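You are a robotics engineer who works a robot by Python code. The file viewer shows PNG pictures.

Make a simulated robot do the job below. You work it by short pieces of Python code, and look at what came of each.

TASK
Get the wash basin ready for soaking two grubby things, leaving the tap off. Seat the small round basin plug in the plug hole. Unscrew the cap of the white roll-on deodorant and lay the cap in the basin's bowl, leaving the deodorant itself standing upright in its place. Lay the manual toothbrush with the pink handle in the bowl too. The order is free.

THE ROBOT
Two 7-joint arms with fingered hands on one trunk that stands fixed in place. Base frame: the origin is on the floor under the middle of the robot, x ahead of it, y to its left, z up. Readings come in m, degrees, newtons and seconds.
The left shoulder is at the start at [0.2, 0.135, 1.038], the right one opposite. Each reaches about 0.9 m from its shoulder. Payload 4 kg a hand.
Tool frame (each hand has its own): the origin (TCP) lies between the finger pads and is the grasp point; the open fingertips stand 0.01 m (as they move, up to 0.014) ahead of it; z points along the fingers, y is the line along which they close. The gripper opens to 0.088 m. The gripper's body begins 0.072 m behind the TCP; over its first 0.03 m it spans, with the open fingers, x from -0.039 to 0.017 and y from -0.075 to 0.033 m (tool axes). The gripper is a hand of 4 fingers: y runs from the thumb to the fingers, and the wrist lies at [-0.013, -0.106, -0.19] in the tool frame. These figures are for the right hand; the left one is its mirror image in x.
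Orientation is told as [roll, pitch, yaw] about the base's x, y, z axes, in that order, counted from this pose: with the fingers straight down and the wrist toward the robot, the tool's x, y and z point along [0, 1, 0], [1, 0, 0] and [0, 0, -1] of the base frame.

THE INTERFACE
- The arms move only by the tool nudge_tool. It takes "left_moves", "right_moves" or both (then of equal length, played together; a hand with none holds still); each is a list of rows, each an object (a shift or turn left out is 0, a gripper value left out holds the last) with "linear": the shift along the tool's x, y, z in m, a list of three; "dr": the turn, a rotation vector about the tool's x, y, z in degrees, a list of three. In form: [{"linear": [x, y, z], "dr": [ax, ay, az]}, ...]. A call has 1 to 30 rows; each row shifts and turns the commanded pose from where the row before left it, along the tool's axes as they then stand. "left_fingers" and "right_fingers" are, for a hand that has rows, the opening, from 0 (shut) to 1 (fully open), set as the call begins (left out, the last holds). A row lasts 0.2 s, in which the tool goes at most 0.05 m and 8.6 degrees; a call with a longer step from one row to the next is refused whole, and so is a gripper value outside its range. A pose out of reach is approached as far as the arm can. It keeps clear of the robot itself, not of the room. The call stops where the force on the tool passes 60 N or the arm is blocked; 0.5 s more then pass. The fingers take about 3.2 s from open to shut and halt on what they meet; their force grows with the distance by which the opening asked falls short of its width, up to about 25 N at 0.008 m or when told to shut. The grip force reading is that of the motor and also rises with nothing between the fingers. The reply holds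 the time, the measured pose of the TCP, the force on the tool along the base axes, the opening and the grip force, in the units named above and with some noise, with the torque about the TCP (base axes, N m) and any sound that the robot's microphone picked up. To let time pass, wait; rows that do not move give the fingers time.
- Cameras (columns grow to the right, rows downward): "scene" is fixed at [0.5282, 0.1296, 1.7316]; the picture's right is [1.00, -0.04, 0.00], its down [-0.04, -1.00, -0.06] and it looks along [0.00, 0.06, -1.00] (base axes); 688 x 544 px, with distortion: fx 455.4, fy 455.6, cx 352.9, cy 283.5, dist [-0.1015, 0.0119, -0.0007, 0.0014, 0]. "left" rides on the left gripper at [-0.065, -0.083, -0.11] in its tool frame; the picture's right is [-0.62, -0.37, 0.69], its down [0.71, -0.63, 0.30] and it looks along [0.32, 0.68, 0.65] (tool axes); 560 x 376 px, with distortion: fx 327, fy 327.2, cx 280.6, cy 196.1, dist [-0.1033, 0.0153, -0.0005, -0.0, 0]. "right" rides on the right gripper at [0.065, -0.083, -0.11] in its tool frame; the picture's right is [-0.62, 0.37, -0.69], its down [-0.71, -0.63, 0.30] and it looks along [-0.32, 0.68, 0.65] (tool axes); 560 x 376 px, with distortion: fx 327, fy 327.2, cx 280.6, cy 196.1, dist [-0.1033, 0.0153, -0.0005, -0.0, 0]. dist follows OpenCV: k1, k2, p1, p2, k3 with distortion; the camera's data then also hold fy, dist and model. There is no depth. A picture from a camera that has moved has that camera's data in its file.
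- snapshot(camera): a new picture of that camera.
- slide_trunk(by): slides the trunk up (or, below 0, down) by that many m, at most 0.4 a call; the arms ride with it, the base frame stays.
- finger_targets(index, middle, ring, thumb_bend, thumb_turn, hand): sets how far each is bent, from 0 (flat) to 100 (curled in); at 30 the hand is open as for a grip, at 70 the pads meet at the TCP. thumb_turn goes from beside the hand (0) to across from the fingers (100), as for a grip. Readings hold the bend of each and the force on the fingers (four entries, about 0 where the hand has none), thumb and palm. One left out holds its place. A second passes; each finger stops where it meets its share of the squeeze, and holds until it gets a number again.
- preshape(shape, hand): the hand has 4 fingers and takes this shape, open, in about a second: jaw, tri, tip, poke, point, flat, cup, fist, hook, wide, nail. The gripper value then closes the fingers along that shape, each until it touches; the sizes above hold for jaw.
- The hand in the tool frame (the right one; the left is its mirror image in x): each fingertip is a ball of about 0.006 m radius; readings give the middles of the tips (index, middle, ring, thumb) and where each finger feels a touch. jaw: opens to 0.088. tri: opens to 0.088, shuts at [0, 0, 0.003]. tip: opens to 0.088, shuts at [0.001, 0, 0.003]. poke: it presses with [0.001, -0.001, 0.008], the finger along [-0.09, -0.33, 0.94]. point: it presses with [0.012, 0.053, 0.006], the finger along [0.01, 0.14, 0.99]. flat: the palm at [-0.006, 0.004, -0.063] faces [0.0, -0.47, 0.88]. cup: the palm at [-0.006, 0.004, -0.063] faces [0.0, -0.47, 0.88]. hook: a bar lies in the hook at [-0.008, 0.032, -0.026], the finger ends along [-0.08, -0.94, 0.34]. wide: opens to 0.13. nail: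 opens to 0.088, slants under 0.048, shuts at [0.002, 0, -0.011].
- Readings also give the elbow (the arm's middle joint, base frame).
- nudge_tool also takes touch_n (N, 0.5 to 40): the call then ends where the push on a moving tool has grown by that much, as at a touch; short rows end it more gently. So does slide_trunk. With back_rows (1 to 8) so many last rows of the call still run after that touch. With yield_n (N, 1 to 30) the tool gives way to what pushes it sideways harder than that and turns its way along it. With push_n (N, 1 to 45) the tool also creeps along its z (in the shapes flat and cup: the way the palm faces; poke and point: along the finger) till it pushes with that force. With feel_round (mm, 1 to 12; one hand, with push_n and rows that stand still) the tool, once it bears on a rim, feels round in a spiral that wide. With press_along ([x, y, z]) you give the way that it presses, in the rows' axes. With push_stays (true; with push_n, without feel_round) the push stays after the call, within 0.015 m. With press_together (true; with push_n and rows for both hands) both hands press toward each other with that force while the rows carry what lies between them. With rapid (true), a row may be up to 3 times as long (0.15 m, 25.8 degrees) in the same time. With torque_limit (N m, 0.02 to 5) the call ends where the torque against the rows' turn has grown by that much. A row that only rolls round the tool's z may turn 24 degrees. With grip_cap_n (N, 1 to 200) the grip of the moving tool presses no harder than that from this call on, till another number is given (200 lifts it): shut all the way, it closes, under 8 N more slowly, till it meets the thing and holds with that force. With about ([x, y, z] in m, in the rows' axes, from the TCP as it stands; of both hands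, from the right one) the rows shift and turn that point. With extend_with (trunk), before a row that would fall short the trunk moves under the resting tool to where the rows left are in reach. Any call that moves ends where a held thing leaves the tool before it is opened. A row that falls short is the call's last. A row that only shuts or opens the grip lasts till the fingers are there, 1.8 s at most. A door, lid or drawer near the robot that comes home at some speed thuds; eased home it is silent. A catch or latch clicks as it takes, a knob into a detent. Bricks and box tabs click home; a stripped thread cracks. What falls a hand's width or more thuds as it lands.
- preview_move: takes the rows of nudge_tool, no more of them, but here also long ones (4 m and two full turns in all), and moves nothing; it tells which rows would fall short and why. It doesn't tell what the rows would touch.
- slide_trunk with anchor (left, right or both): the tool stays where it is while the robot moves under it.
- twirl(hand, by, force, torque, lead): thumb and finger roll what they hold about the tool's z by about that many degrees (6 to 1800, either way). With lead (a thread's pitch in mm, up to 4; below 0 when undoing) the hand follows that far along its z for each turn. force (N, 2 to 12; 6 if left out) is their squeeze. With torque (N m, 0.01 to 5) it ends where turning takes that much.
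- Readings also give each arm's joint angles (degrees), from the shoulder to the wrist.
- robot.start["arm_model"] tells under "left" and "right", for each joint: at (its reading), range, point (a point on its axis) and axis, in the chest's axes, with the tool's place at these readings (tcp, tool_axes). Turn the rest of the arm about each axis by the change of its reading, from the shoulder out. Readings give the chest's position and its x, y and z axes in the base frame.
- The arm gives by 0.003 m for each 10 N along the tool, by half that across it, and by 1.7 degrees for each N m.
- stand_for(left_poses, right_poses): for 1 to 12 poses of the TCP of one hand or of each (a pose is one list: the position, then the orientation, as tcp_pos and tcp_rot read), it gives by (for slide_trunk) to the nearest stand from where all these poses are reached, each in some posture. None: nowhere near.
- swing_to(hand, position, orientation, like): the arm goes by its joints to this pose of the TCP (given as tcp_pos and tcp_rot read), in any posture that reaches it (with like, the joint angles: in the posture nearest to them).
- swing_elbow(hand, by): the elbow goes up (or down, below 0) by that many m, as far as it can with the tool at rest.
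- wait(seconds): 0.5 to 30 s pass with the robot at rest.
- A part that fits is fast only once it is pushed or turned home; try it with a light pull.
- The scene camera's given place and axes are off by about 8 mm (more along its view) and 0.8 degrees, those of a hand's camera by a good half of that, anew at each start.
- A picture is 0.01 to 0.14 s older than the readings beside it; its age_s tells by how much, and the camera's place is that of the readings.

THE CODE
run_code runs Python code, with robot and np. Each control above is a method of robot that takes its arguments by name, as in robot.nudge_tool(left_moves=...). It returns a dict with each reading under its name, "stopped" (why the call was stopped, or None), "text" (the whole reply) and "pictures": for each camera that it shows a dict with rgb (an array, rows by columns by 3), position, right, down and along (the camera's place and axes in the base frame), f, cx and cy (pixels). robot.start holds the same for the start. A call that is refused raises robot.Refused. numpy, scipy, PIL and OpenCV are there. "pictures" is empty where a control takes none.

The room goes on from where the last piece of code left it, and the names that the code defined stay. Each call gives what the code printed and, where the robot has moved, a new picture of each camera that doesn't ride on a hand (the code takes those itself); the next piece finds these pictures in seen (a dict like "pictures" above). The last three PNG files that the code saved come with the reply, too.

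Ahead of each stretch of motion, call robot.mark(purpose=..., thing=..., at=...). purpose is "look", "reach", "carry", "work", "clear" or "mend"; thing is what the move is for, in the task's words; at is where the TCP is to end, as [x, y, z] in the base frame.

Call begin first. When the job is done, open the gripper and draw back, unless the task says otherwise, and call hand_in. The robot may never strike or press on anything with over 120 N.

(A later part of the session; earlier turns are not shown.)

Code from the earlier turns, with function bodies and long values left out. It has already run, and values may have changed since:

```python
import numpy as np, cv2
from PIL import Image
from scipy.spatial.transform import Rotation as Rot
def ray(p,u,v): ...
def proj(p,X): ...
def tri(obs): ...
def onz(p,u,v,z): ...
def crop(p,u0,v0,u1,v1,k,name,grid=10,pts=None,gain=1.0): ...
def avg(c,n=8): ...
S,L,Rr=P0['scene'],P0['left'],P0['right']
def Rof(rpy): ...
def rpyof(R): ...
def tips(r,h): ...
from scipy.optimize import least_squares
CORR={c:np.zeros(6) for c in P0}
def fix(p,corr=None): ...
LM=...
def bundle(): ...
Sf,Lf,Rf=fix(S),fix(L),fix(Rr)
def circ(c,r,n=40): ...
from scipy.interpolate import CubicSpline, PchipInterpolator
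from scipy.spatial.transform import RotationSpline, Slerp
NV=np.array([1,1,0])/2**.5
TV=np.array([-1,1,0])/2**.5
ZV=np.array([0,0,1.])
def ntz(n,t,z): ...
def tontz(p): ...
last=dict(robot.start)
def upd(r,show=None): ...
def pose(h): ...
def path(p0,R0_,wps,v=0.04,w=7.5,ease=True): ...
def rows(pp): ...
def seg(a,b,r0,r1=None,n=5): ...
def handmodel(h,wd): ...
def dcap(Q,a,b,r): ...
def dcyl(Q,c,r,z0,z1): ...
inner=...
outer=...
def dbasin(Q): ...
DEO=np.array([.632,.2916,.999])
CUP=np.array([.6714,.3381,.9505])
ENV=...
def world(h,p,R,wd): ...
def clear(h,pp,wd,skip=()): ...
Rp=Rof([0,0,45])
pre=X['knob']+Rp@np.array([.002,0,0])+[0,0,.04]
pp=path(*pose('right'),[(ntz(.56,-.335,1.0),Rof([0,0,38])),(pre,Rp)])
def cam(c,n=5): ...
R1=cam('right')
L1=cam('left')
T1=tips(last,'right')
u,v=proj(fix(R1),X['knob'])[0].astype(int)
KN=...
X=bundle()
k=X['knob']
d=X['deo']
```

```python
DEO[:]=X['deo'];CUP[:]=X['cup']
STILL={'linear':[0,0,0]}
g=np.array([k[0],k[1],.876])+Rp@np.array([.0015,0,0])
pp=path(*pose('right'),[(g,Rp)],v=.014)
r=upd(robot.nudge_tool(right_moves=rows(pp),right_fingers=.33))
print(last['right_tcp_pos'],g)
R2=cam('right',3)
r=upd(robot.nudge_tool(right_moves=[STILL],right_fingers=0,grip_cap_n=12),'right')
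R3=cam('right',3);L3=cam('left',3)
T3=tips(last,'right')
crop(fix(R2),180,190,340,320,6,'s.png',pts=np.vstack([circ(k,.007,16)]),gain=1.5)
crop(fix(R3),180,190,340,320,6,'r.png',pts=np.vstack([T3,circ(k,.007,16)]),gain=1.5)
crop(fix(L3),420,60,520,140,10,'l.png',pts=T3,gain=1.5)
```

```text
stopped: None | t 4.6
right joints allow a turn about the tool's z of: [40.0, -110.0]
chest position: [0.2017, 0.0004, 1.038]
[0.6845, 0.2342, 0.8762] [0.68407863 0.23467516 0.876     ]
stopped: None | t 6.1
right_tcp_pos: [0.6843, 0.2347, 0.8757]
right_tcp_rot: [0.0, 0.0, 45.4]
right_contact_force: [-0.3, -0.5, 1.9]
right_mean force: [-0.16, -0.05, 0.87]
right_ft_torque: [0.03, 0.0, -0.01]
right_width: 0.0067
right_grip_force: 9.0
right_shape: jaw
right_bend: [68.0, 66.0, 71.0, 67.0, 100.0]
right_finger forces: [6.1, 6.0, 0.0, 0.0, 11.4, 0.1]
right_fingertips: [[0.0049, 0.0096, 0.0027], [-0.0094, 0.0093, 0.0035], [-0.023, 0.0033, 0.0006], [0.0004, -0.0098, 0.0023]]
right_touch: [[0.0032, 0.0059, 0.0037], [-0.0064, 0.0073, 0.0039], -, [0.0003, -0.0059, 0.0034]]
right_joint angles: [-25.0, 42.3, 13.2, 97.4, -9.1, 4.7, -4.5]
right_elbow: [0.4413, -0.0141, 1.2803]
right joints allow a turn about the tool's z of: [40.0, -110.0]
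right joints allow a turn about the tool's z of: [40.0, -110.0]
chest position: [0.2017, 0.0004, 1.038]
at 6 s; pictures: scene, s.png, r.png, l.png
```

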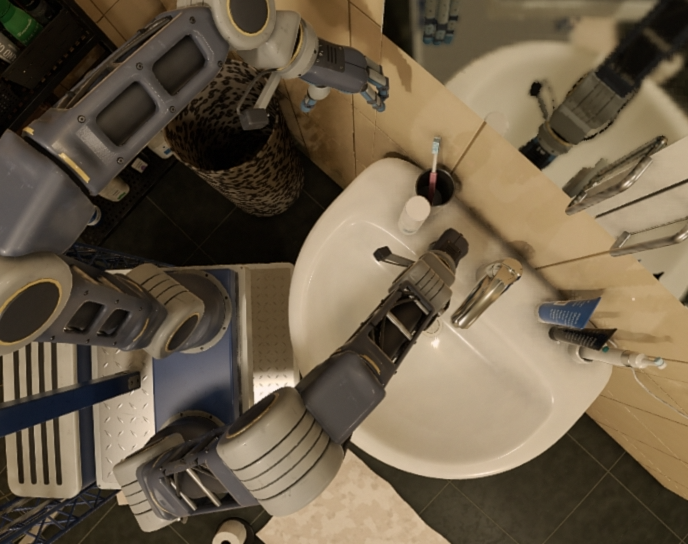

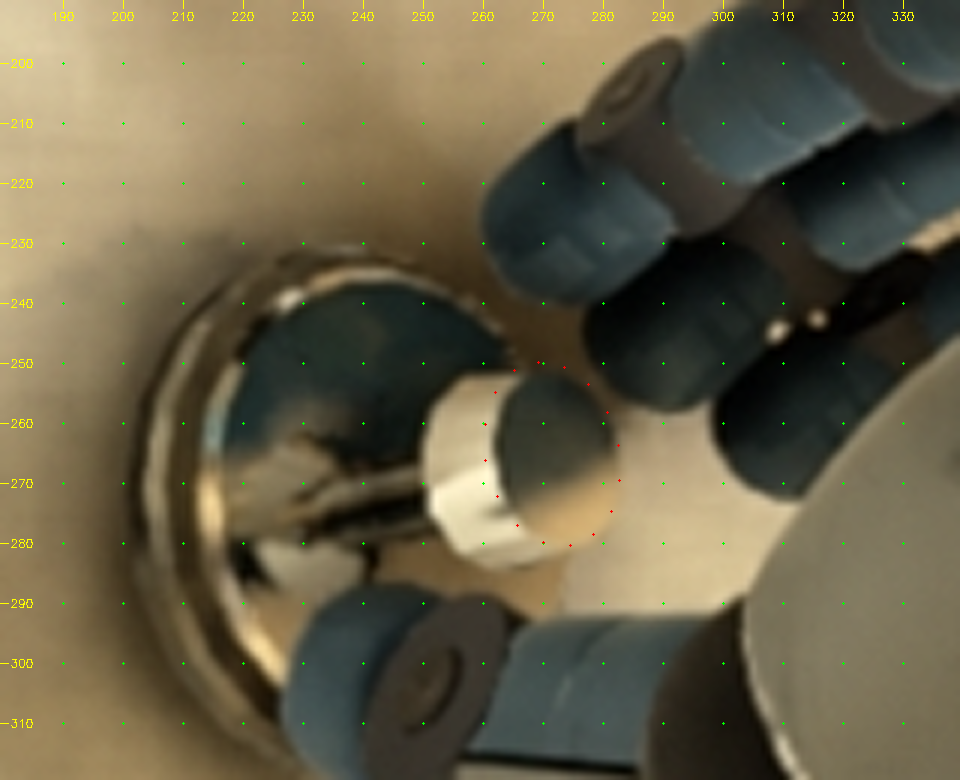

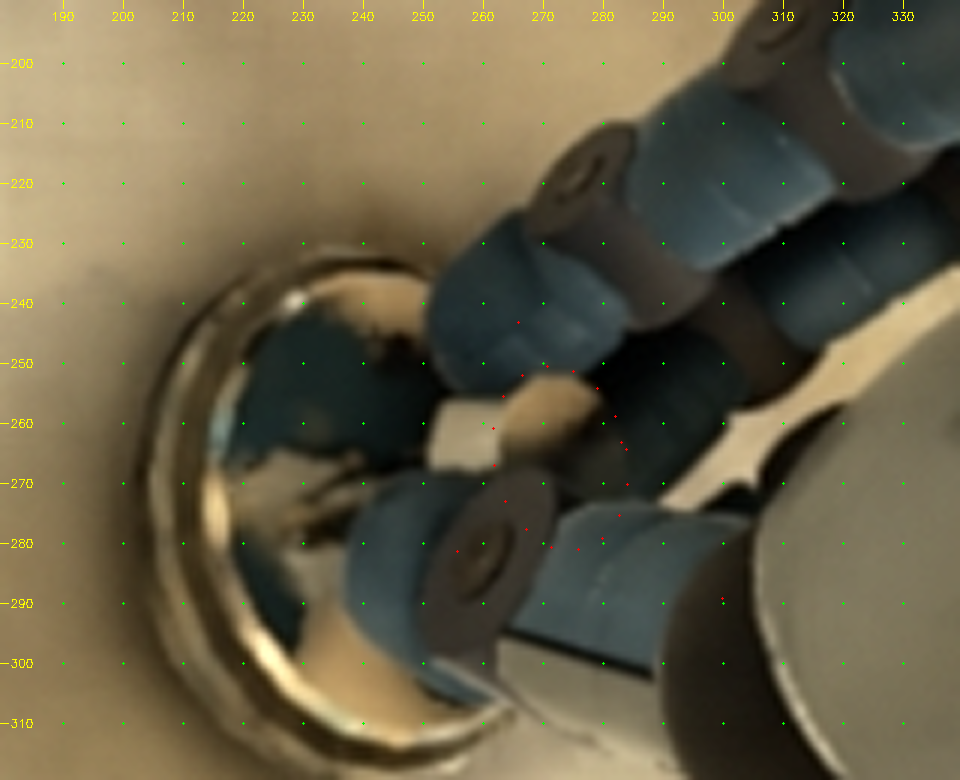

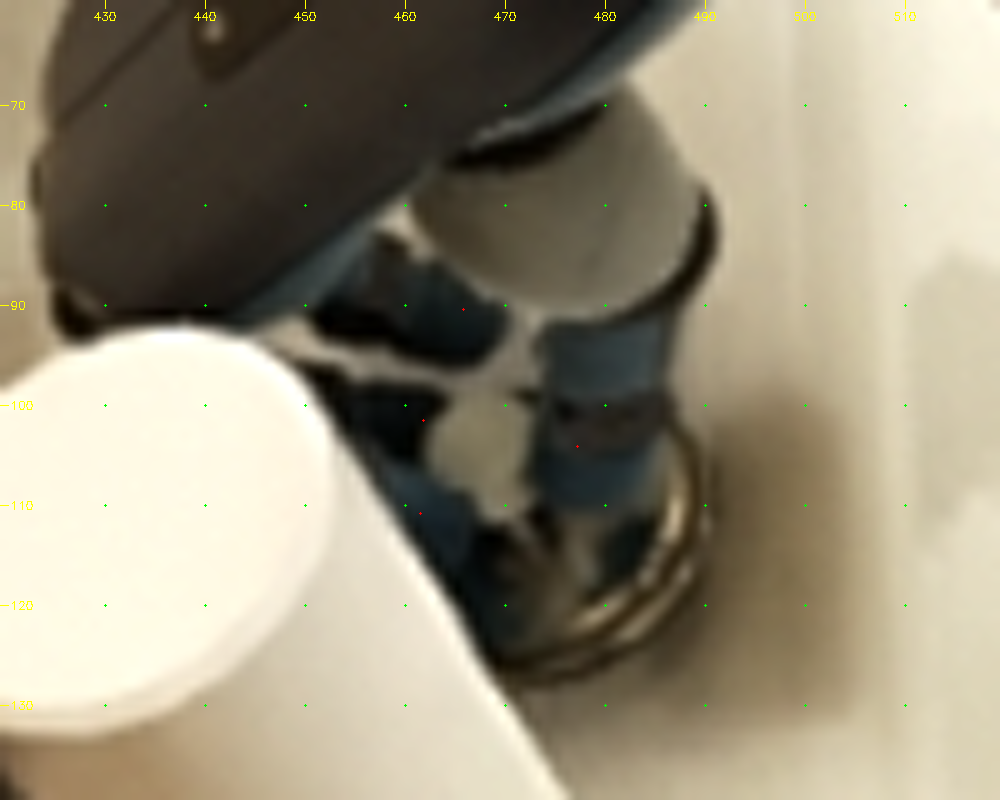

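```python
Sf,Lf,Rf=fix(S),fix(L),fix(Rr)
print('spout',tontz(tri([(Sf,455,323),(Rf,113,53)])[0]),'lever',tontz(tri([(Sf,462,326),(Rf,134,27)])[0]),'aer',tri([(Lf,524,2),(Rf,109,54)]),'drain',tontz(X['drain']))
print(tontz(onz(Sf,452.5,325,.928)))
ENV['tap']=lambda Q:np.min([dcyl(Q,ntz(.68,-.425,0),.026,.85,1.0),dcap(Q,ntz(.68,-.425,.9),ntz(.565,-.425,.924),.018),dcyl(Q,ntz(.567,-.425,0),.013,.9,.93),dcap(Q,ntz(.68,-.425,.985),ntz(.565,-.425,.982),.015)],0)
p,R=pose('right');knob_t=R.T@(k-p);print(knob_t)
off=Rp@np.array([-knob_t[0],-knob_t[1],0])
D=X['drain']
wps=[(ntz(.642,-.319,.898),Rp),(ntz(.585,-.33,.897),Rp),(ntz(.535,-.365,.84),Rp),(D+off+ntz(-.01,.005,.065),Rp)]
pp=path(p,R,wps,v=.028)
for q in pp: print(tontz(q[0]),clear('right',[q],.01,skip=('wall','handles','brush','cup')), dbasin(circ(q[0]-[0,0,.026],.021,8)).min().round(3))
print(clear('right',[(D+off+[0,0,.02],Rp)],.03))
print(robot.preview_move(right_moves=rows(pp+[(D+off+[0,0,.015],Rp)]))['text'])
```

```text
spout [ 0.5595 -0.4259  0.9277] lever [ 0.5573 -0.4294  0.98  ] aer (array([0.7094, 0.1032, 0.9049]), [0.0015, 0.0015]) drain [ 0.5453 -0.4245  0.7074]
[ 0.554  -0.4241  0.928 ]
[-0.00135978 -0.0001836  -0.00215755]
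[ 0.6498 -0.3179  0.8757] {'deo': (0.039, 'palm', 0), 'tap': (0.043, 'fing', 0), 'basin': (0.016, 'fing', 0)} -0.0
[ 0.6465 -0.3184  0.8893] {'deo': (0.039, 'palm', 0), 'tap': (0.043, 'fing', 0), 'basin': (0.029, 'fing', 0)} 0.013
[ 0.6302 -0.3207  0.905 ] {'deo': (0.041, 'palm', 0), 'tap': (0.045, 'fing', 0), 'basin': (0.045, 'fing', 0)} 0.029
[ 0.6024 -0.3258  0.9034] {'deo': (0.052, 'palm', 0), 'tap': (0.045, 'palm', 0), 'basin': (0.045, 'fing', 0)} 0.027
[ 0.5749 -0.3332  0.8917] {'deo': (0.07, 'palm', 0), 'tap': (0.037, 'palm', 0), 'basin': (0.049, 'fing', 0)} 0.034
[ 0.5547 -0.3428  0.8753] {'deo': (0.09, 'palm', 0), 'tap': (0.026, 'fing', 0), 'basin': (0.055, 'fing', 0)} 0.041
[ 0.5412 -0.3545  0.856 ] {'deo': (0.108, 'palm', 0), 'tap': (0.014, 'fing', 0), 'basin': (0.057, 'fing', 0)} 0.048
[ 0.5339 -0.3682  0.8355] {'deo': (0.123, 'palm', 0), 'tap': (0.006, 'palm', 0), 'basin': (0.054, 'fing', 0)} 0.051
[ 0.5315 -0.3835  0.8148] {'deo': (0.136, 'palm', 0), 'tap': (0.003, 'palm', 0), 'basin': (0.049, 'fing', 0)} 0.048
[ 0.5326 -0.4001  0.7941] {'deo': (0.15, 'palm', 0), 'tap': (0.015, 'palm', 0), 'basin': (0.042, 'fing', 0)} 0.031
[ 0.5344 -0.4121  0.7796] {'deo': (0.159, 'palm', 0), 'tap': (0.026, 'palm', 0), 'basin': (0.036, 'fing', 0)} 0.018
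[ 0.5355 -0.4181  0.7724] {'deo': (0.164, 'palm', 0), 'tap': (0.031, 'palm', 0), 'basin': (0.033, 'fing', 0)} 0.015
{'wall': (0.186, 'fing', 0), 'deo': (0.171, 'palm', 0), 'cup': (0.193, 'palm', 0), 'tap': (0.046, 'wrist', 0), 'handles': (0.335, 'wrist', 0), 'brush': (0.28, 'palm', 0), 'basin': (0.006, 'fing', 0)}
every row is in reach
right fingertips at the last pose, as now bent (base frame): [[0.687, 0.098, 0.72], [0.697, 0.088, 0.719], [0.702, 0.074, 0.722], [0.677, 0.081, 0.721]]
at 6 s; pictures: scene
```

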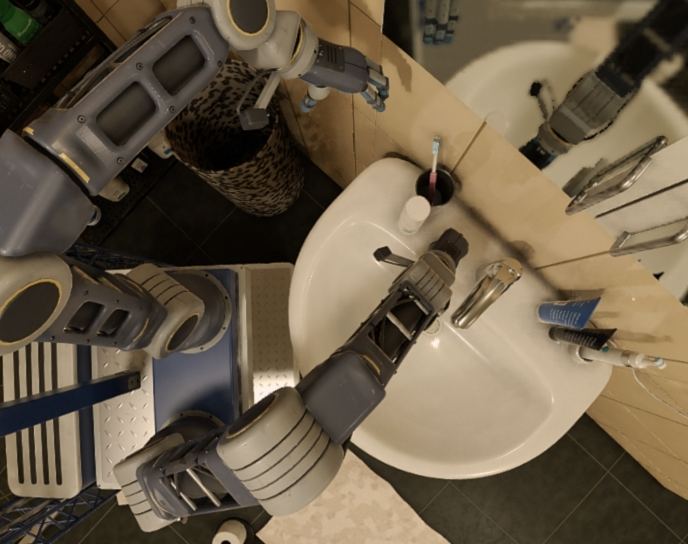

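```python
wps=[(ntz(.642,-.318,.898),Rp),(ntz(.58,-.322,.897),Rp),(ntz(.515,-.355,.835),Rp),(D+off+ntz(-.012,.006,.062),Rp)]
pp=path(p,R,wps,v=.028)
c=clear('right',pp,.01);print(c)
assert c['tap'][0]>.02
robot.mark(purpose='carry',thing='basin plug',at=(D+off+[0,0,.02]).tolist())
r=upd(robot.nudge_tool(right_moves=rows(pp)),'right')
R4=cam('right');L4=cam('left');S4=cam('scene')
T4=tips(last,'right')
Image.fromarray(cv2.resize(R4['rgb'],None,fx=2,fy=2,interpolation=cv2.INTER_CUBIC)).save('s.png')
crop(fix(R4),120,190,320,340,6,'r.png',pts=np.vstack([circ(D,.027),circ(D,.019)]),gain=1.2)
crop(fix(L4),480,20,560,130,9,'l.png',pts=T4,gain=1.3)
```

```text
{'wall': (0.087, 'fing', 0), 'deo': (0.039, 'palm', 2), 'cup': (0.041, 'palm', 0), 'tap': (0.019, 'palm', 9), 'handles': (0.163, 'wrist', 1), 'brush': (0.092, 'palm', 0), 'basin': (0.016, 'fing', 0)}
Traceback (most recent call last):
  File "code13", line 5, in <module>
    assert c['tap'][0]>.02
           ^^^^^^^^^^^^^^^
AssertionError
at 6 s; pictures: none, as the robot has not moved
```

```python
wps=[(ntz(.642,-.318,.898),Rp),(ntz(.58,-.321,.897),Rp),(ntz(.512,-.352,.83),Rp),(D+off+ntz(-.012,.006,.062),Rp)]
pp=path(p,R,wps,v=.028)
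c=clear('right',pp,.01);print(c)
assert c['tap'][0]>.02
robot.mark(purpose='carry',thing='basin plug',at=(D+off+[0,0,.02]).tolist())
r=upd(robot.nudge_tool(right_moves=rows(pp)),'right')
R4=cam('right');L4=cam('left');S4=cam('scene')
T4=tips(last,'right')
Image.fromarray(cv2.resize(R4['rgb'],None,fx=2,fy=2,interpolation=cv2.INTER_CUBIC)).save('s.png')
crop(fix(R4),120,190,320,340,6,'r.png',pts=np.vstack([circ(D,.027),circ(D,.019)]),gain=1.2)
crop(fix(L4),480,20,560,130,9,'l.png',pts=T4,gain=1.3)
```

```text
{'wall': (0.087, 'fing', 0), 'deo': (0.039, 'palm', 2), 'cup': (0.041, 'palm', 0), 'tap': (0.023, 'palm', 9), 'handles': (0.163, 'wrist', 1), 'brush': (0.092, 'palm', 0), 'basin': (0.016, 'fing', 0)}
stopped: None | t 8.9
right_tcp_pos: [0.669, 0.0825, 0.7718]
right_tcp_rot: [0.2, 0.0, 44.8]
right_contact_force: [0.8, 0.2, 0.0]
right_ft_torque: [0.01, 0.02, -0.02]
right_width: 0.0056
right_grip_force: 7.9
right_shape: jaw
right_bend: [67.0, 65.0, 71.0, 67.0, 100.0]
right_finger forces: [4.1, 4.3, 0.0, 0.0, 8.5, 0.1]
right_fingertips: [[0.0056, 0.0096, 0.0025], [-0.0094, 0.0093, 0.0035], [-0.0232, 0.0018, 0.0012], [0.0004, -0.0098, 0.0023]]
right_touch: [[0.0031, 0.0059, 0.0035], [-0.007, 0.0074, 0.0053], -, [-0.0006, -0.0068, 0.0027]]
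right_joint angles: [-4.0, 49.2, 18.0, 114.7, -21.7, -15.4, -10.1]
right_elbow: [0.4963, -0.1024, 1.2473]
right joints allow a turn about the tool's z of: [60.0, -190.0]
right joints allow a turn about the tool's z of: [60.0, -190.0]
chest position: [0.2017, 0.0003, 1.038]
at 9 s; pictures: scene, s.png, r.png, l.png
```

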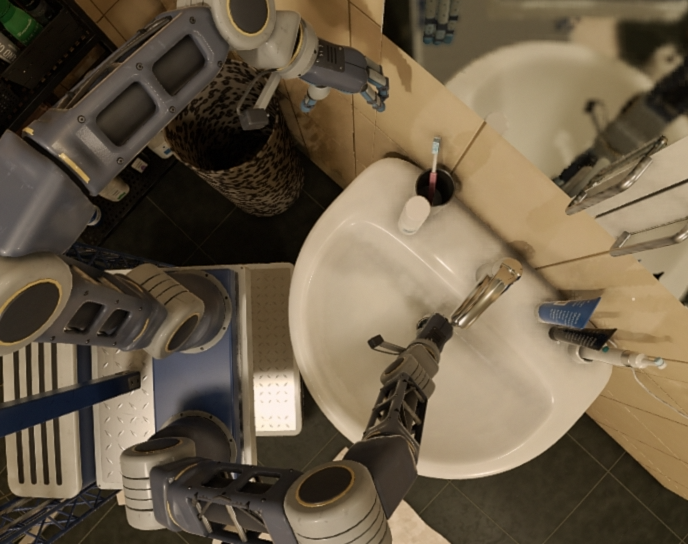

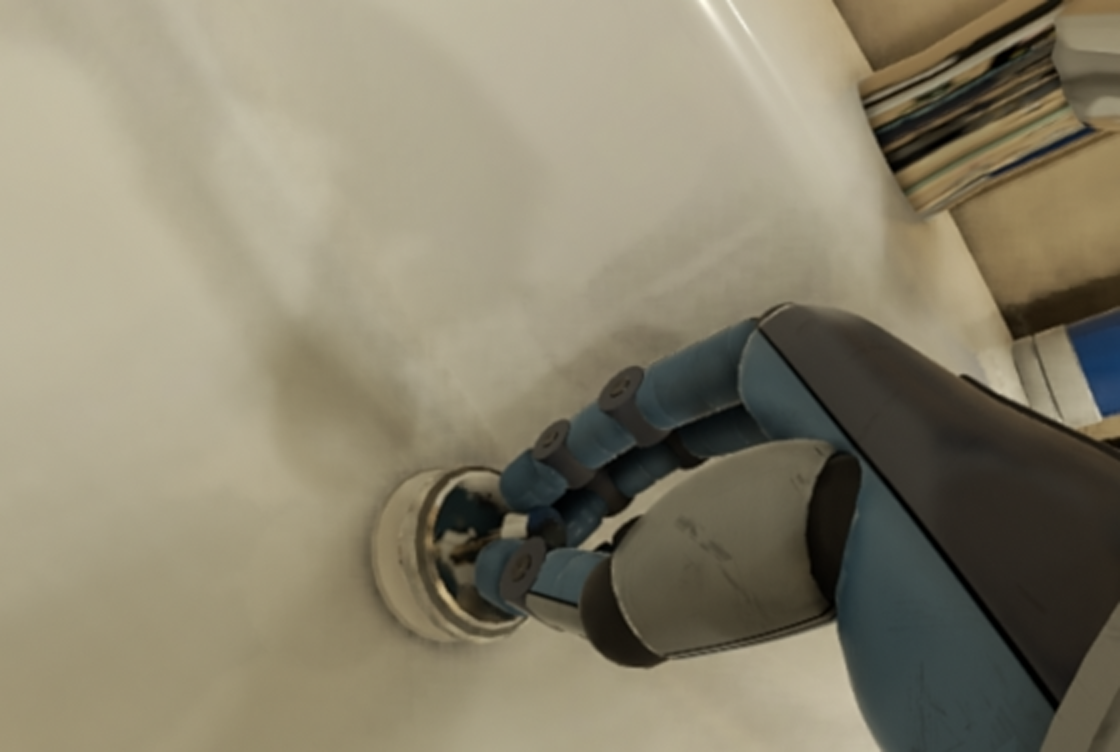

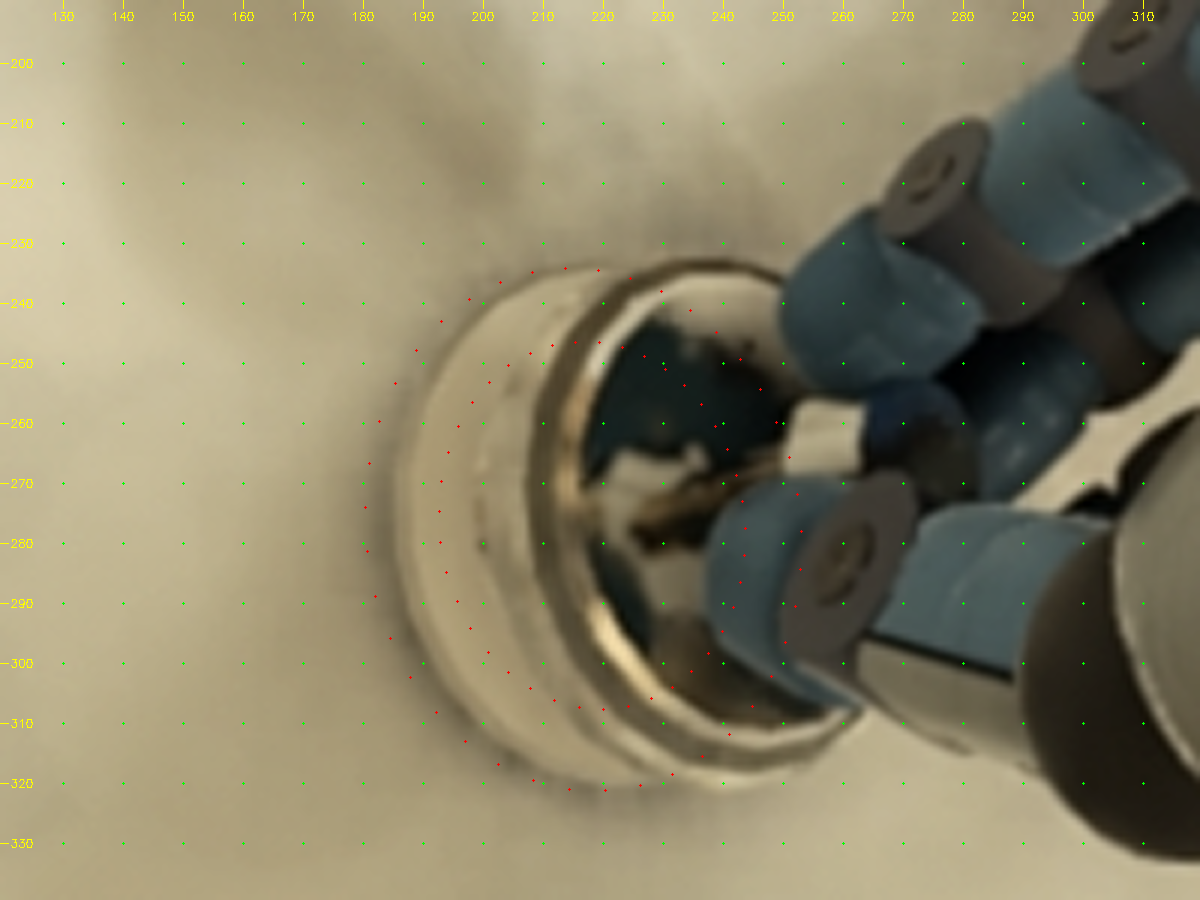

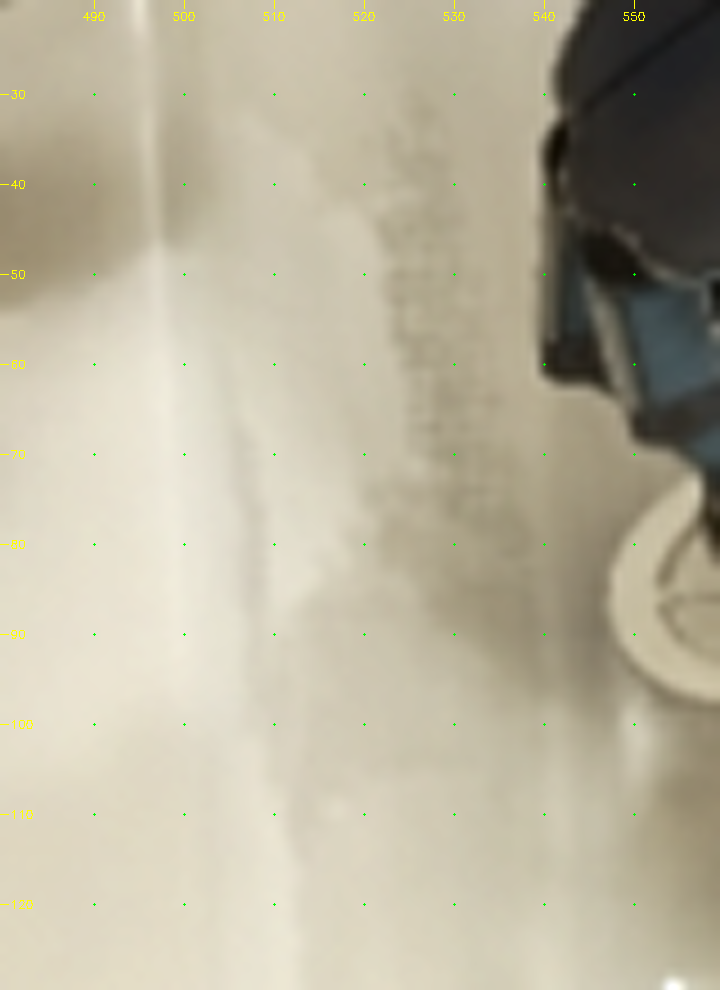

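```python
EDGE=[(R4,[(220,234),(210,235.7),(200,241.7),(190,255),(185.5,272),(187,290),(190,299),(200,313),(210,319),(222,320.7)],1.0),
(Rr,[(47.8,139),(68,156.3),(83.2,143.5),(63,127.3),(51.5,131.5),(53,150),(79,152.5)],.8),
(S,[(430.4+11.6*np.cos(a),324.8+11.6*np.sin(a)) for a in np.arange(6)*np.pi/3],.7),
(L,[(547.2,86),(550,77.5),(556,72),(551,94),(559,97.7)],.9)]
LM['knob'].append((R2,272.2,266,1))
LM.pop('drain')
def bundle2():
    names=list(LM);cams=['scene','left','right']
    x0=np.concatenate([CORR[c] for c in cams]+[tri([(fix(o[0]),o[1],o[2]) for o in LM[n]])[0] for n in names]+[D,[.027]])
    def f(x):
        corr={c:x[6*i:6*i+6] for i,c in enumerate(cams)}
        res=[]
        for c in cams:
            kk=1 if c=='scene' else .55
            res+=list(corr[c]/(kk*np.array([.005,.005,.008,.009,.009,.009])))
        for p,X_,u,v,s in KN: res+=list((proj(fix(p,corr),X_)[0]-[u,v])/s)
        for i,n in enumerate(names):
            for p,u,v,s in LM[n]: res+=list((proj(fix(p,corr),x[18+3*i:21+3*i])[0]-[u,v])/s)
        for p,pts,s in EDGE:
            c=proj(fix(p,corr),circ(x[-4:-1],x[-1],180))
            for q in pts:
                j=np.argmin(np.linalg.norm(c-q,axis=1));t=c[(j+1)%180]-c[j-1];t/=np.linalg.norm(t);e=q-c[j]
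                res.append((t[0]*e[1]-t[1]*e[0])/s)
        return np.array(res)
    sol=least_squares(f,x0,x_scale=0.01)
    cov=np.sqrt(np.diag(np.linalg.inv(sol.jac.T@sol.jac)))
    for i,c in enumerate(cams):
        CORR[c]=sol.x[6*i:6*i+6];print(c,(CORR[c][:3]*1000).round(1),np.degrees(CORR[c][3:]).round(2))
    out={}
    for i,n in enumerate(names):
        out[n]=sol.x[18+3*i:21+3*i]
        print(n,out[n].round(4),(cov[18+3*i:21+3*i]*1000).round(1),[ (proj(fix(p),out[n])[0]-[u,v]).round(1).tolist() for p,u,v,s in LM[n]])
    out['drain']=sol.x[-4:-1];print('drain',sol.x[-4:].round(4),cov[-4:].round(4),sol.fun[-28:].round(1))
    print('cost',2*sol.cost,len(sol.fun)-len(x0))
    return out
X=bundle2();D=X['drain'];k=X['knob']
p,R=pose('right')
kt=Rof([0,0,45.2]).T@(k-[.6843,.2347,.8758]);print(kt)
kw=p+R@kt
crop(fix(R4),170,210,310,340,7,'r.png',pts=np.vstack([circ(D,.0265),circ(D,.02),circ(kw,.0065,12),circ(kw-[0,0,.028],.02)]),gain=1.2)
crop(fix(S4),400,295,460,355,14,'s.png',pts=np.vstack([circ(D,.0265),circ(kw-[0,0,.024],.02)]),gain=1.2)
```

```text
scene [ 0.4  1.6 -9.8] [-0.52 -0.9   0.25]
left [-4.3  1.6 -6. ] [0.07 0.44 0.28]
right [-0.1 -2.6  0.1] [0.17 0.1  0.04]
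deo [0.6296 0.2896 0.9997] [1.4 0.7 2.2] [[-0.2, 0.4], [-0.5, 0.1]]
knob [0.6853 0.2335 0.8776] [1.3 0.4 1.7] [[-0.1, -0.1], [-0.3, -0.3], [-0.0, 0.6], [-0.3, -0.6]]
disc [0.6856 0.2336 0.856 ] [1.7 0.6 2.9] [[-0.1, -0.1], [-1.0, -0.5], [-0.1, 0.9], [-0.3, 0.2]]
pink [0.6673 0.3628 0.9535] [1.8 1.1 3.3] [[0.0, -0.1], [0.1, -0.0]]
btip [0.6643 0.4005 1.0251] [2.4 1.3 3.1] [[0.1, -0.7], [0.4, -0.2]]
cup [0.6685 0.3358 0.9514] [1.8 1.1 3.5] [[-0.1, 0.2], [-0.4, 0.1]]
drain [0.6849 0.0846 0.7133 0.0263] [0.0013 0.0004 0.002  0.0003] [ 0.7  0.3 -0.3 -0.5 -0.3  0.1  0.6  0.9  0.4 -0.9  0.2 -0.3 -0.2 -0.9
 -0.6 -0.2 -0.5 -0.1 -0.3 -0.2 -0.1 -0.1  0.   0.1  0.7  0.9 -0.1 -0.2]
cost 42.27692095238689 74
[-0.00158676 -0.00014869 -0.00180817]
at 9 s; pictures: r.png, s.png
```

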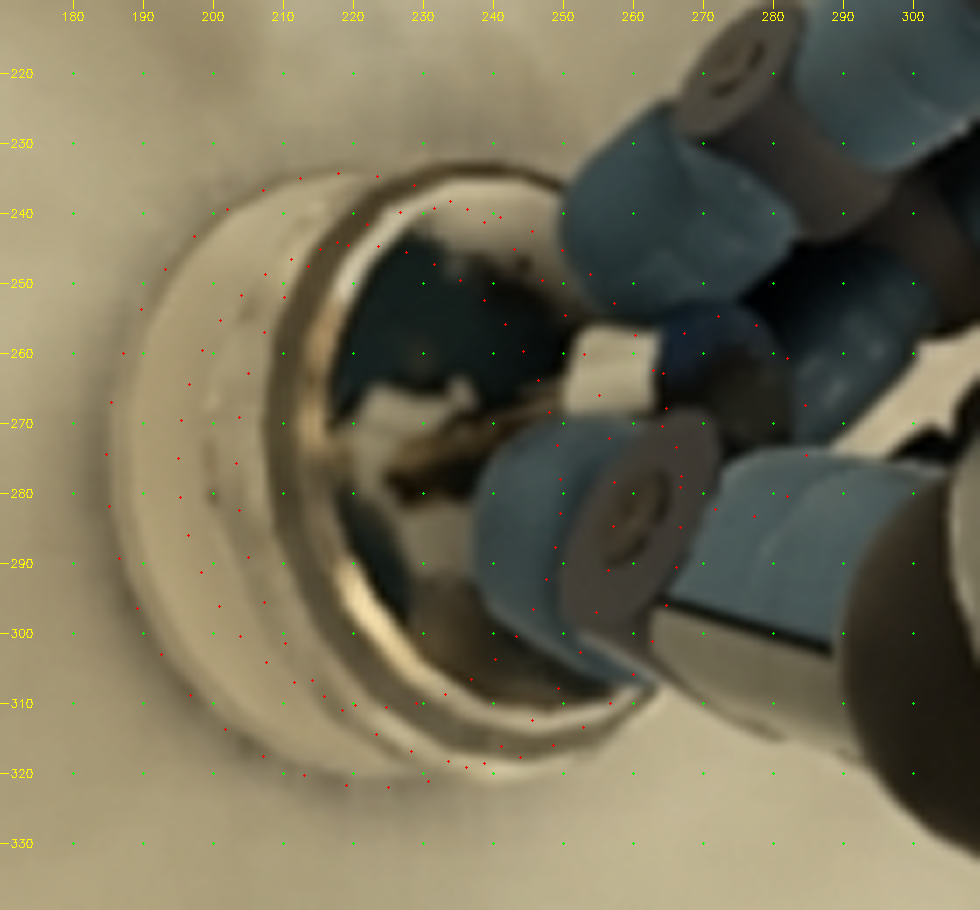

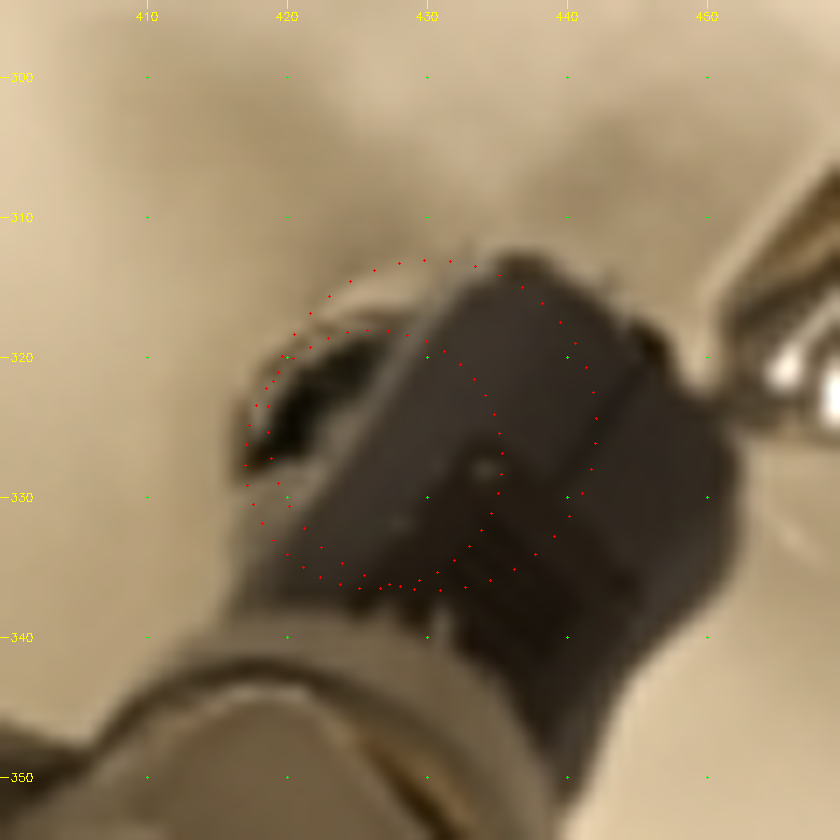

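```python
KN.append((S4,kw-[0,0,.022],425.5,325.7,.7))
X=bundle2();D=X['drain'];k=X['knob']
kt=Rof([0,0,45.2]).T@(k-[.6843,.2347,.8758]);print(kt)
off=Rp@np.array([.0016,0,0])
tg=D+off+[0,0,.026+.012]
pp=path(*pose('right'),[(tg,Rp)],v=.01)
r=upd(robot.nudge_tool(right_moves=rows(pp)),'right');print(tg)
R5=cam('right');L5=cam('left');S5=cam('scene')
p,R=pose('right');kw=p+R@kt
crop(fix(R5),170,210,310,340,7,'r.png',pts=np.vstack([circ(D,.0263),circ(kw,.0065,12)]),gain=1.2)
crop(fix(S5),400,295,460,355,14,'s.png',pts=np.vstack([circ(D,.0263),circ(kw-[0,0,.022],.02)]),gain=1.2)
crop(fix(L5),510,50,560,110,14,'l.png',pts=np.vstack([circ(D,.0263),circ(kw-[0,0,.022],.02)]),gain=1.2)
```

```text
scene [ -0.2   0.4 -10.2] [-0.63 -0.84  0.25]
left [-4.3  1.6 -6. ] [0.08 0.42 0.28]
right [-0.2 -2.5  0.2] [0.18 0.13 0.03]
deo [0.6299 0.2896 0.9994] [1.4 0.7 2.2] [[-0.2, 0.4], [-0.5, 0.1]]
knob [0.6858 0.2334 0.8771] [1.2 0.4 1.6] [[-0.1, -0.2], [-0.4, -0.3], [0.1, 0.6], [-0.4, -0.5]]
disc [0.6862 0.2335 0.8552] [1.6 0.6 2.9] [[-0.2, -0.1], [-1.0, -0.4], [0.1, 1.1], [-0.2, 0.3]]
pink [0.6677 0.3628 0.953 ] [1.8 1.1 3.3] [[0.0, -0.1], [0.2, -0.1]]
btip [0.6646 0.4006 1.0249] [2.4 1.3 3.1] [[0.1, -0.7], [0.4, -0.2]]
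cup [0.6689 0.3358 0.9509] [1.8 1.1 3.5] [[-0.1, 0.1], [-0.3, 0.1]]
drain [0.6853 0.0845 0.7128 0.0264] [0.0012 0.0004 0.0019 0.0003] [ 0.8  0.4 -0.2 -0.4 -0.3  0.1  0.6  0.9  0.3 -1.   0.2 -0.3 -0.2 -0.9
 -0.6 -0.1 -0.5  0.1  0.2 -0.  -0.3 -0.5 -0.2  0.1  0.6  0.8 -0.2 -0.2]
cost 47.83654834139587 76
[-1.98462865e-03  9.65890067e-05 -1.29494809e-03]
stopped: None | t 9.9
right_tcp_pos: [0.6856, 0.0848, 0.7493]
right_tcp_rot: [-0.1, -0.3, 44.6]
right_contact_force: [-0.3, 0.1, -0.2]
right_ft_torque: [0.03, 0.05, 0.05]
right_width: 0.0065
right_grip_force: 8.4
right_shape: jaw
right_bend: [67.0, 67.0, 71.0, 67.0, 100.0]
right_finger forces: [4.2, 4.2, 0.1, 0.0, 8.9, 0.0]
right_fingertips: [[0.0056, 0.0096, 0.0025], [-0.0104, 0.01, 0.0023], [-0.0232, 0.0018, 0.0012], [-0.0001, -0.0112, 0.0031]]
right_touch: [[0.0033, 0.0066, 0.0039], [-0.0075, 0.0066, 0.0039], -, [0.0, -0.0071, 0.0027]]
right_joint angles: [-4.4, 53.3, 17.2, 110.6, -22.2, -15.7, -10.7]
right_elbow: [0.5086, -0.1, 1.2241]
right joints allow a turn about the tool's z of: [70.0, -190.0]
right joints allow a turn about the tool's z of: [70.0, -190.0]
chest position: [0.2018, 0.0003, 1.038]
[0.6841747  0.08562637 0.75077758]
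at 10 s; pictures: scene, r.png, s.png, l.png
```

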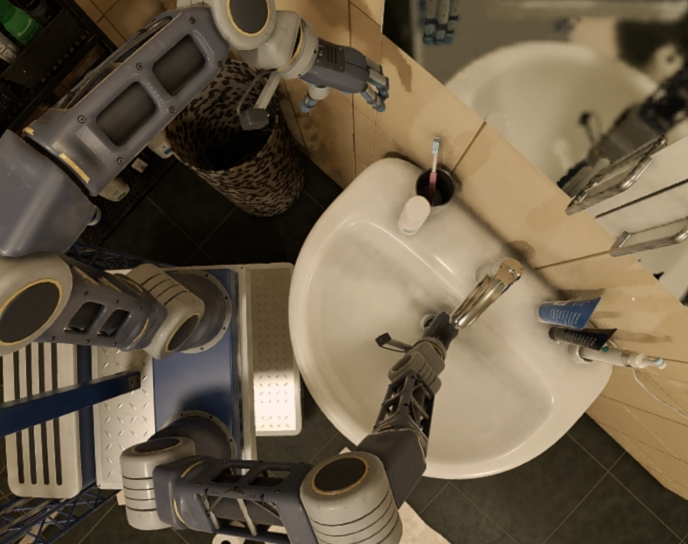

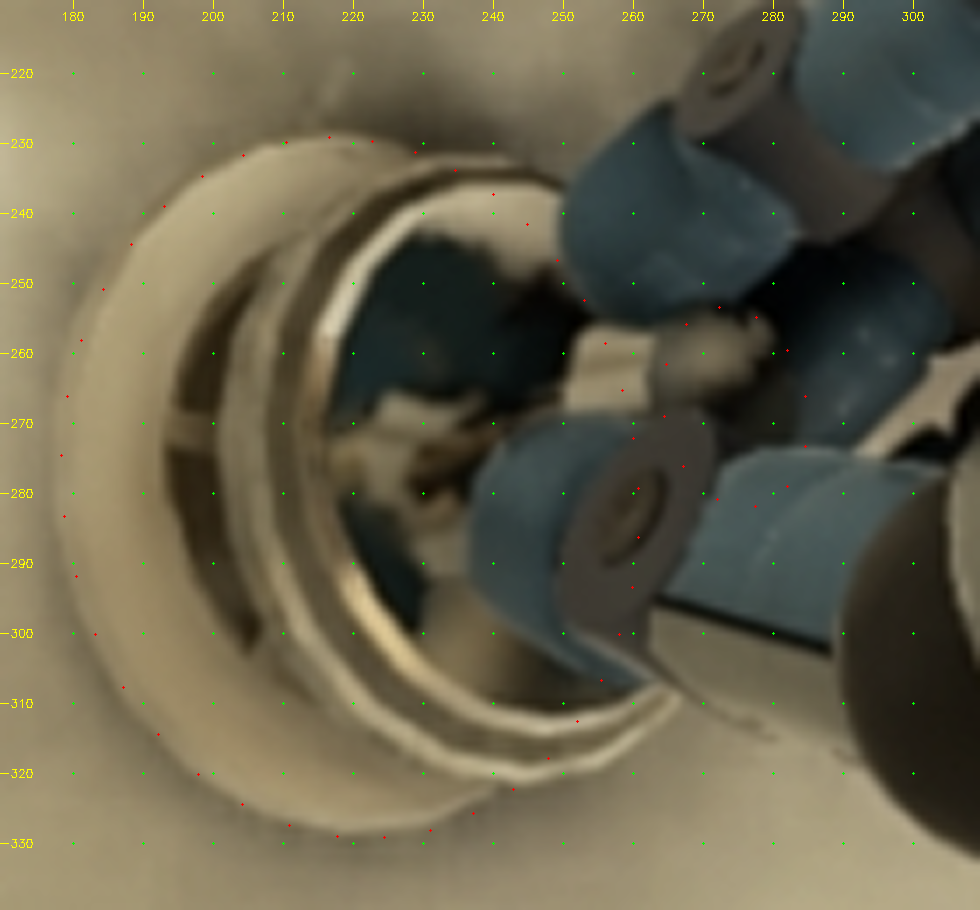

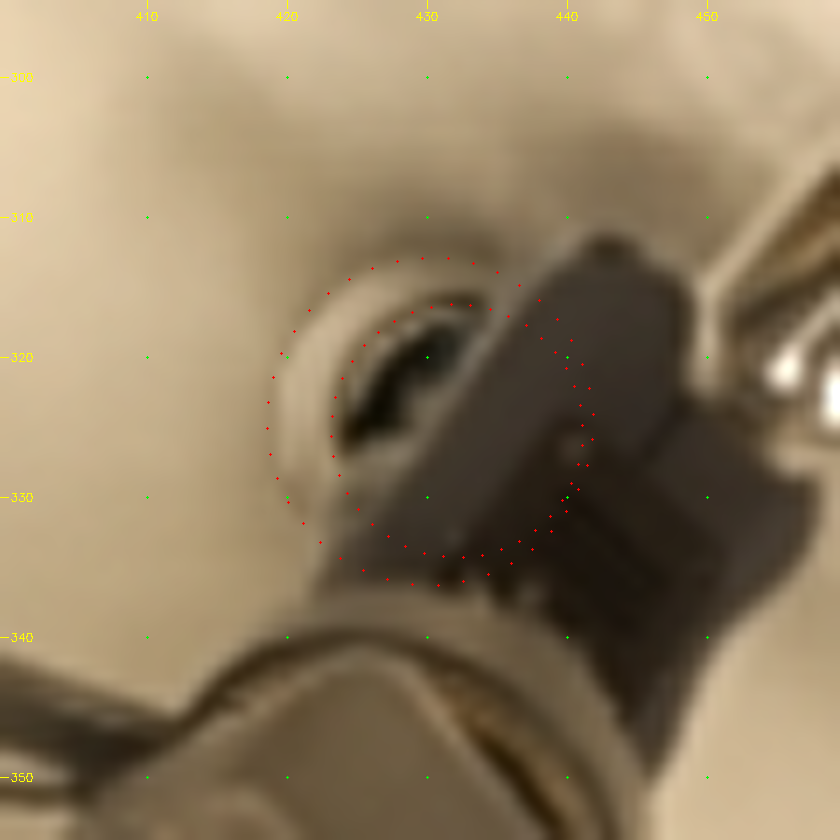

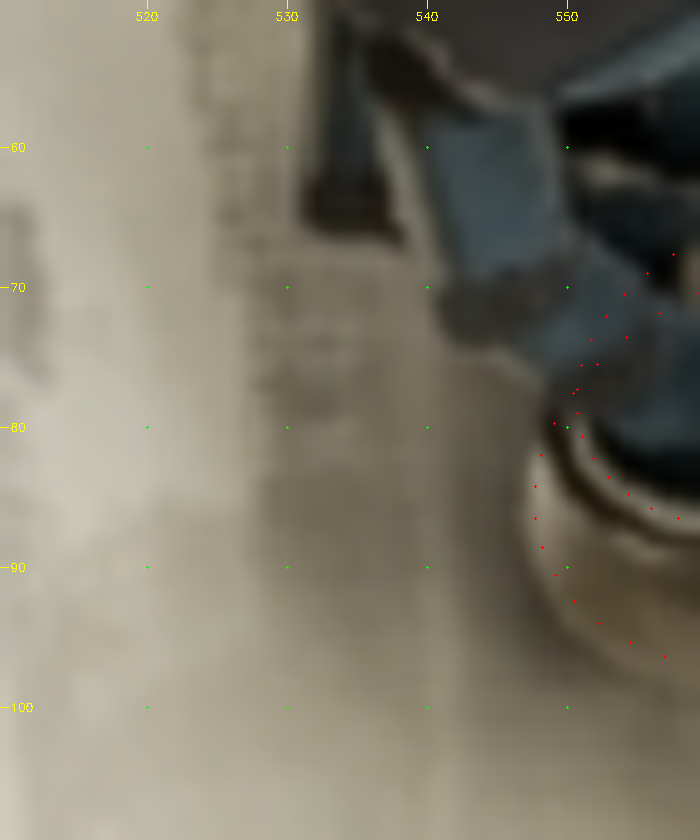

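```python
p,R=pose('right')
tg=p+[-.001,.0007,0]
pp=[(p,R)]+[(np.r_[tg[:2],z],Rp) for z in np.arange(.745,.722,-.003)]
r=upd(robot.nudge_tool(right_moves=rows(pp),touch_n=3),'right')
R6=cam('right');S6=cam('scene')
p,R=pose('right');kw=p+R@kt
crop(fix(R6),170,210,310,340,7,'r.png',pts=np.vstack([circ(D,.0263),circ(kw,.0065,12)]),gain=1.2)
crop(fix(S6),400,295,460,355,14,'s.png',pts=np.vstack([circ(D,.0263)]),gain=1.2)
```

```text
stopped: stopped in row 6 (right hand): the force on the tool changed by as much as was asked; the commanded pose now lies on the row's line, as far along as the tool got | t 11.6
right_tcp_pos: [0.6859, 0.0865, 0.7364]
right_tcp_rot: [0.0, -0.2, 45.2]
right_contact_force: [-0.3, 0.1, 0.6]
right_ft_torque: [0.02, -0.01, -0.01]
right_width: 0.0064
right_grip_force: 10.4
right_shape: jaw
right_bend: [68.0, 66.0, 71.0, 67.0, 100.0]
right_finger forces: [4.7, 5.7, 0.0, 0.0, 10.1, 0.2]
right_fingertips: [[0.0054, 0.0077, 0.0032], [-0.008, 0.0107, 0.0038], [-0.0232, 0.0018, 0.0012], [-0.0001, -0.0112, 0.0031]]
right_touch: [[0.0024, 0.0062, 0.004], [-0.007, 0.0067, 0.0043], -, [-0.0013, -0.0073, 0.0031]]
right_joint angles: [-4.9, 55.2, 16.8, 109.5, -22.4, -16.5, -11.2]
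right_elbow: [0.5131, -0.099, 1.2145]
right joints allow a turn about the tool's z of: [70.0, -190.0]
right joints allow a turn about the tool's z of: [70.0, -190.0]
chest position: [0.2017, 0.0003, 1.038]
stopped in row 6 (right hand): the force on the tool changed by as much as was asked; the commanded pose now lies on the row's line, as far along as the tool got
at 12 s; pictures: scene, r.png, s.png
```

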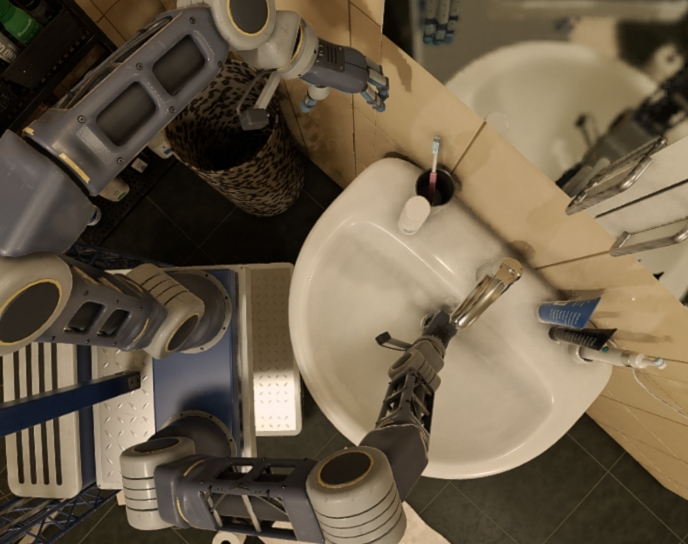

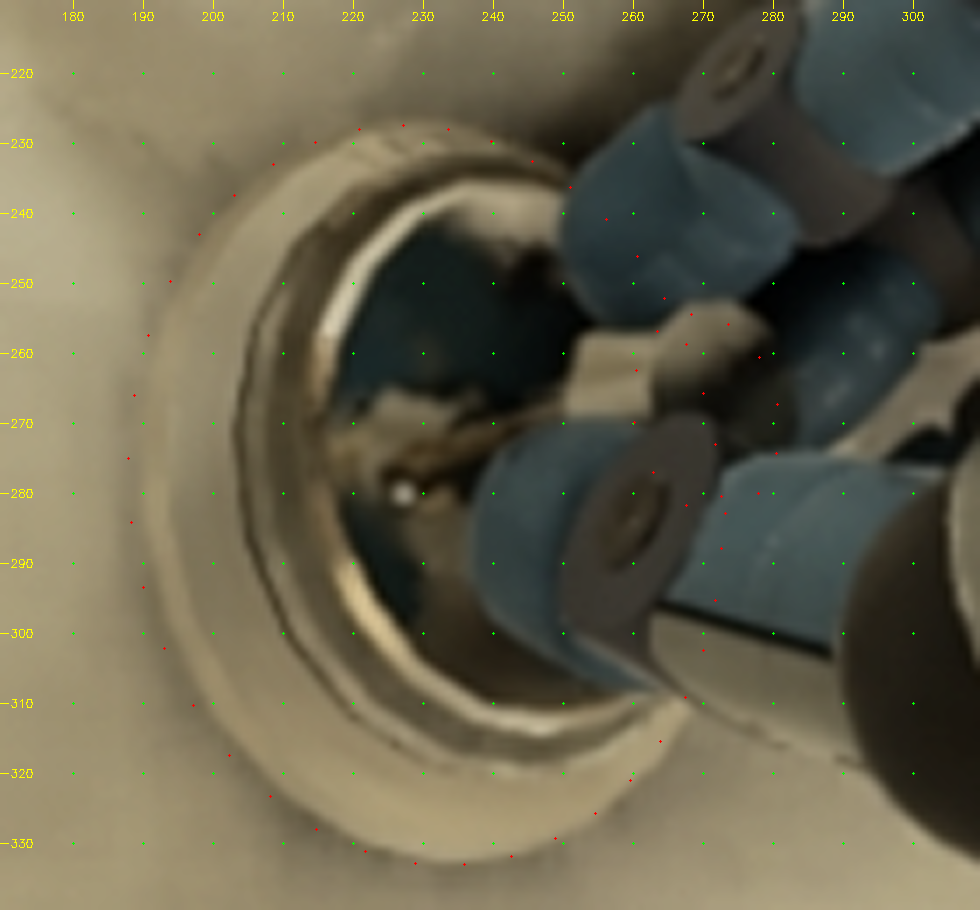

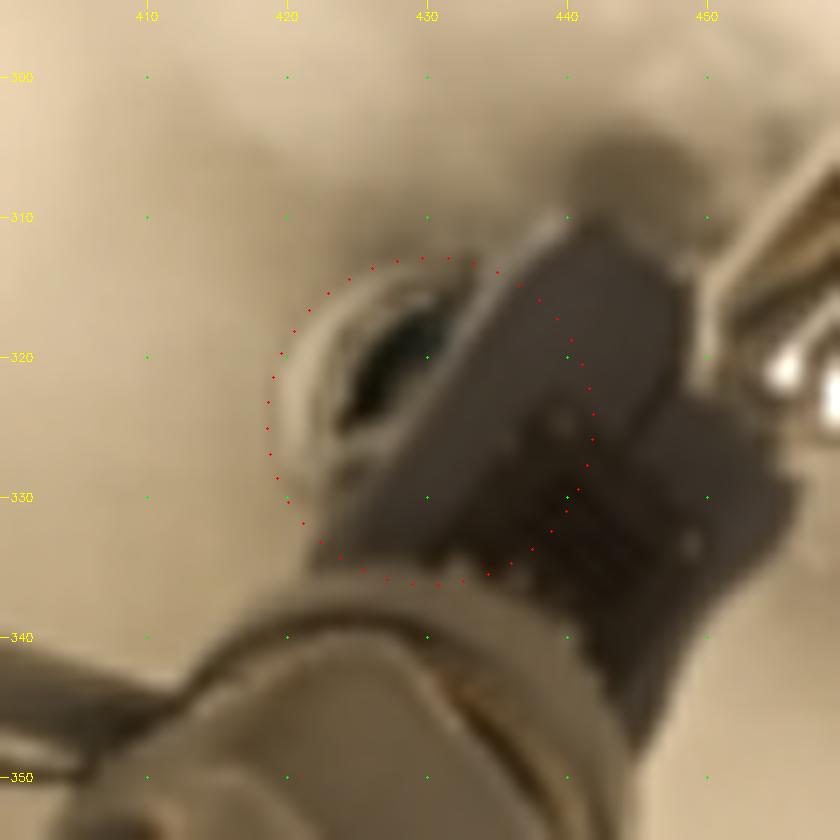

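```python
robot.mark(purpose='work',thing='basin plug',at=[.6848,.085,.732])
p,R=pose('right')
sh=R.T@np.array([-.001,-.0015,0])
r=upd(robot.nudge_tool(right_moves=[{'linear':sh.tolist()}]+[STILL]*7,push_n=10,grip_cap_n=22,right_fingers=0),'right')
R7=cam('right');S7=cam('scene')
p,R=pose('right');kw=p+R@kt
crop(fix(R7),170,210,310,340,7,'r.png',pts=np.vstack([circ(D,.0263),circ(kw,.0065,12)]),gain=1.2)
crop(fix(S7),400,295,460,355,14,'s.png',pts=np.vstack([circ(D,.0263)]),gain=1.2)
```

```text
stopped: None | t 13.7
right_tcp_pos: [0.684, 0.0848, 0.7307]
right_tcp_rot: [-0.1, 0.3, 45.4]
right_contact_force: [-1.3, -2.0, 3.0]
right_mean force: [-1.08, -1.04, 7.42]
right_ft_torque: [0.01, 0.03, 0.06]
right_width: 0.0028
right_grip_force: 21.5
right_shape: jaw
right_bend: [73.0, 64.0, 71.0, 68.0, 100.0]
right_finger forces: [0.1, 9.1, 0.1, 0.0, 19.9, 0.0]
right_fingertips: [[0.0068, -0.0014, 0.0002], [-0.014, 0.0106, 0.0039], [-0.0232, 0.0017, 0.0005], [-0.0014, -0.0032, 0.0004]]
right_touch: [-, [-0.0117, 0.0103, 0.0014], -, [-0.0006, -0.0025, -0.0002]]
right_joint angles: [-5.2, 55.8, 16.4, 109.5, -22.3, -16.5, -11.3]
right_elbow: [0.5176, -0.0974, 1.213]
right joints allow a turn about the tool's z of: [60.0, -190.0]
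right joints allow a turn about the tool's z of: [60.0, -190.0]
chest position: [0.2017, 0.0002, 1.0379]
at 14 s; pictures: scene, r.png, s.png
```

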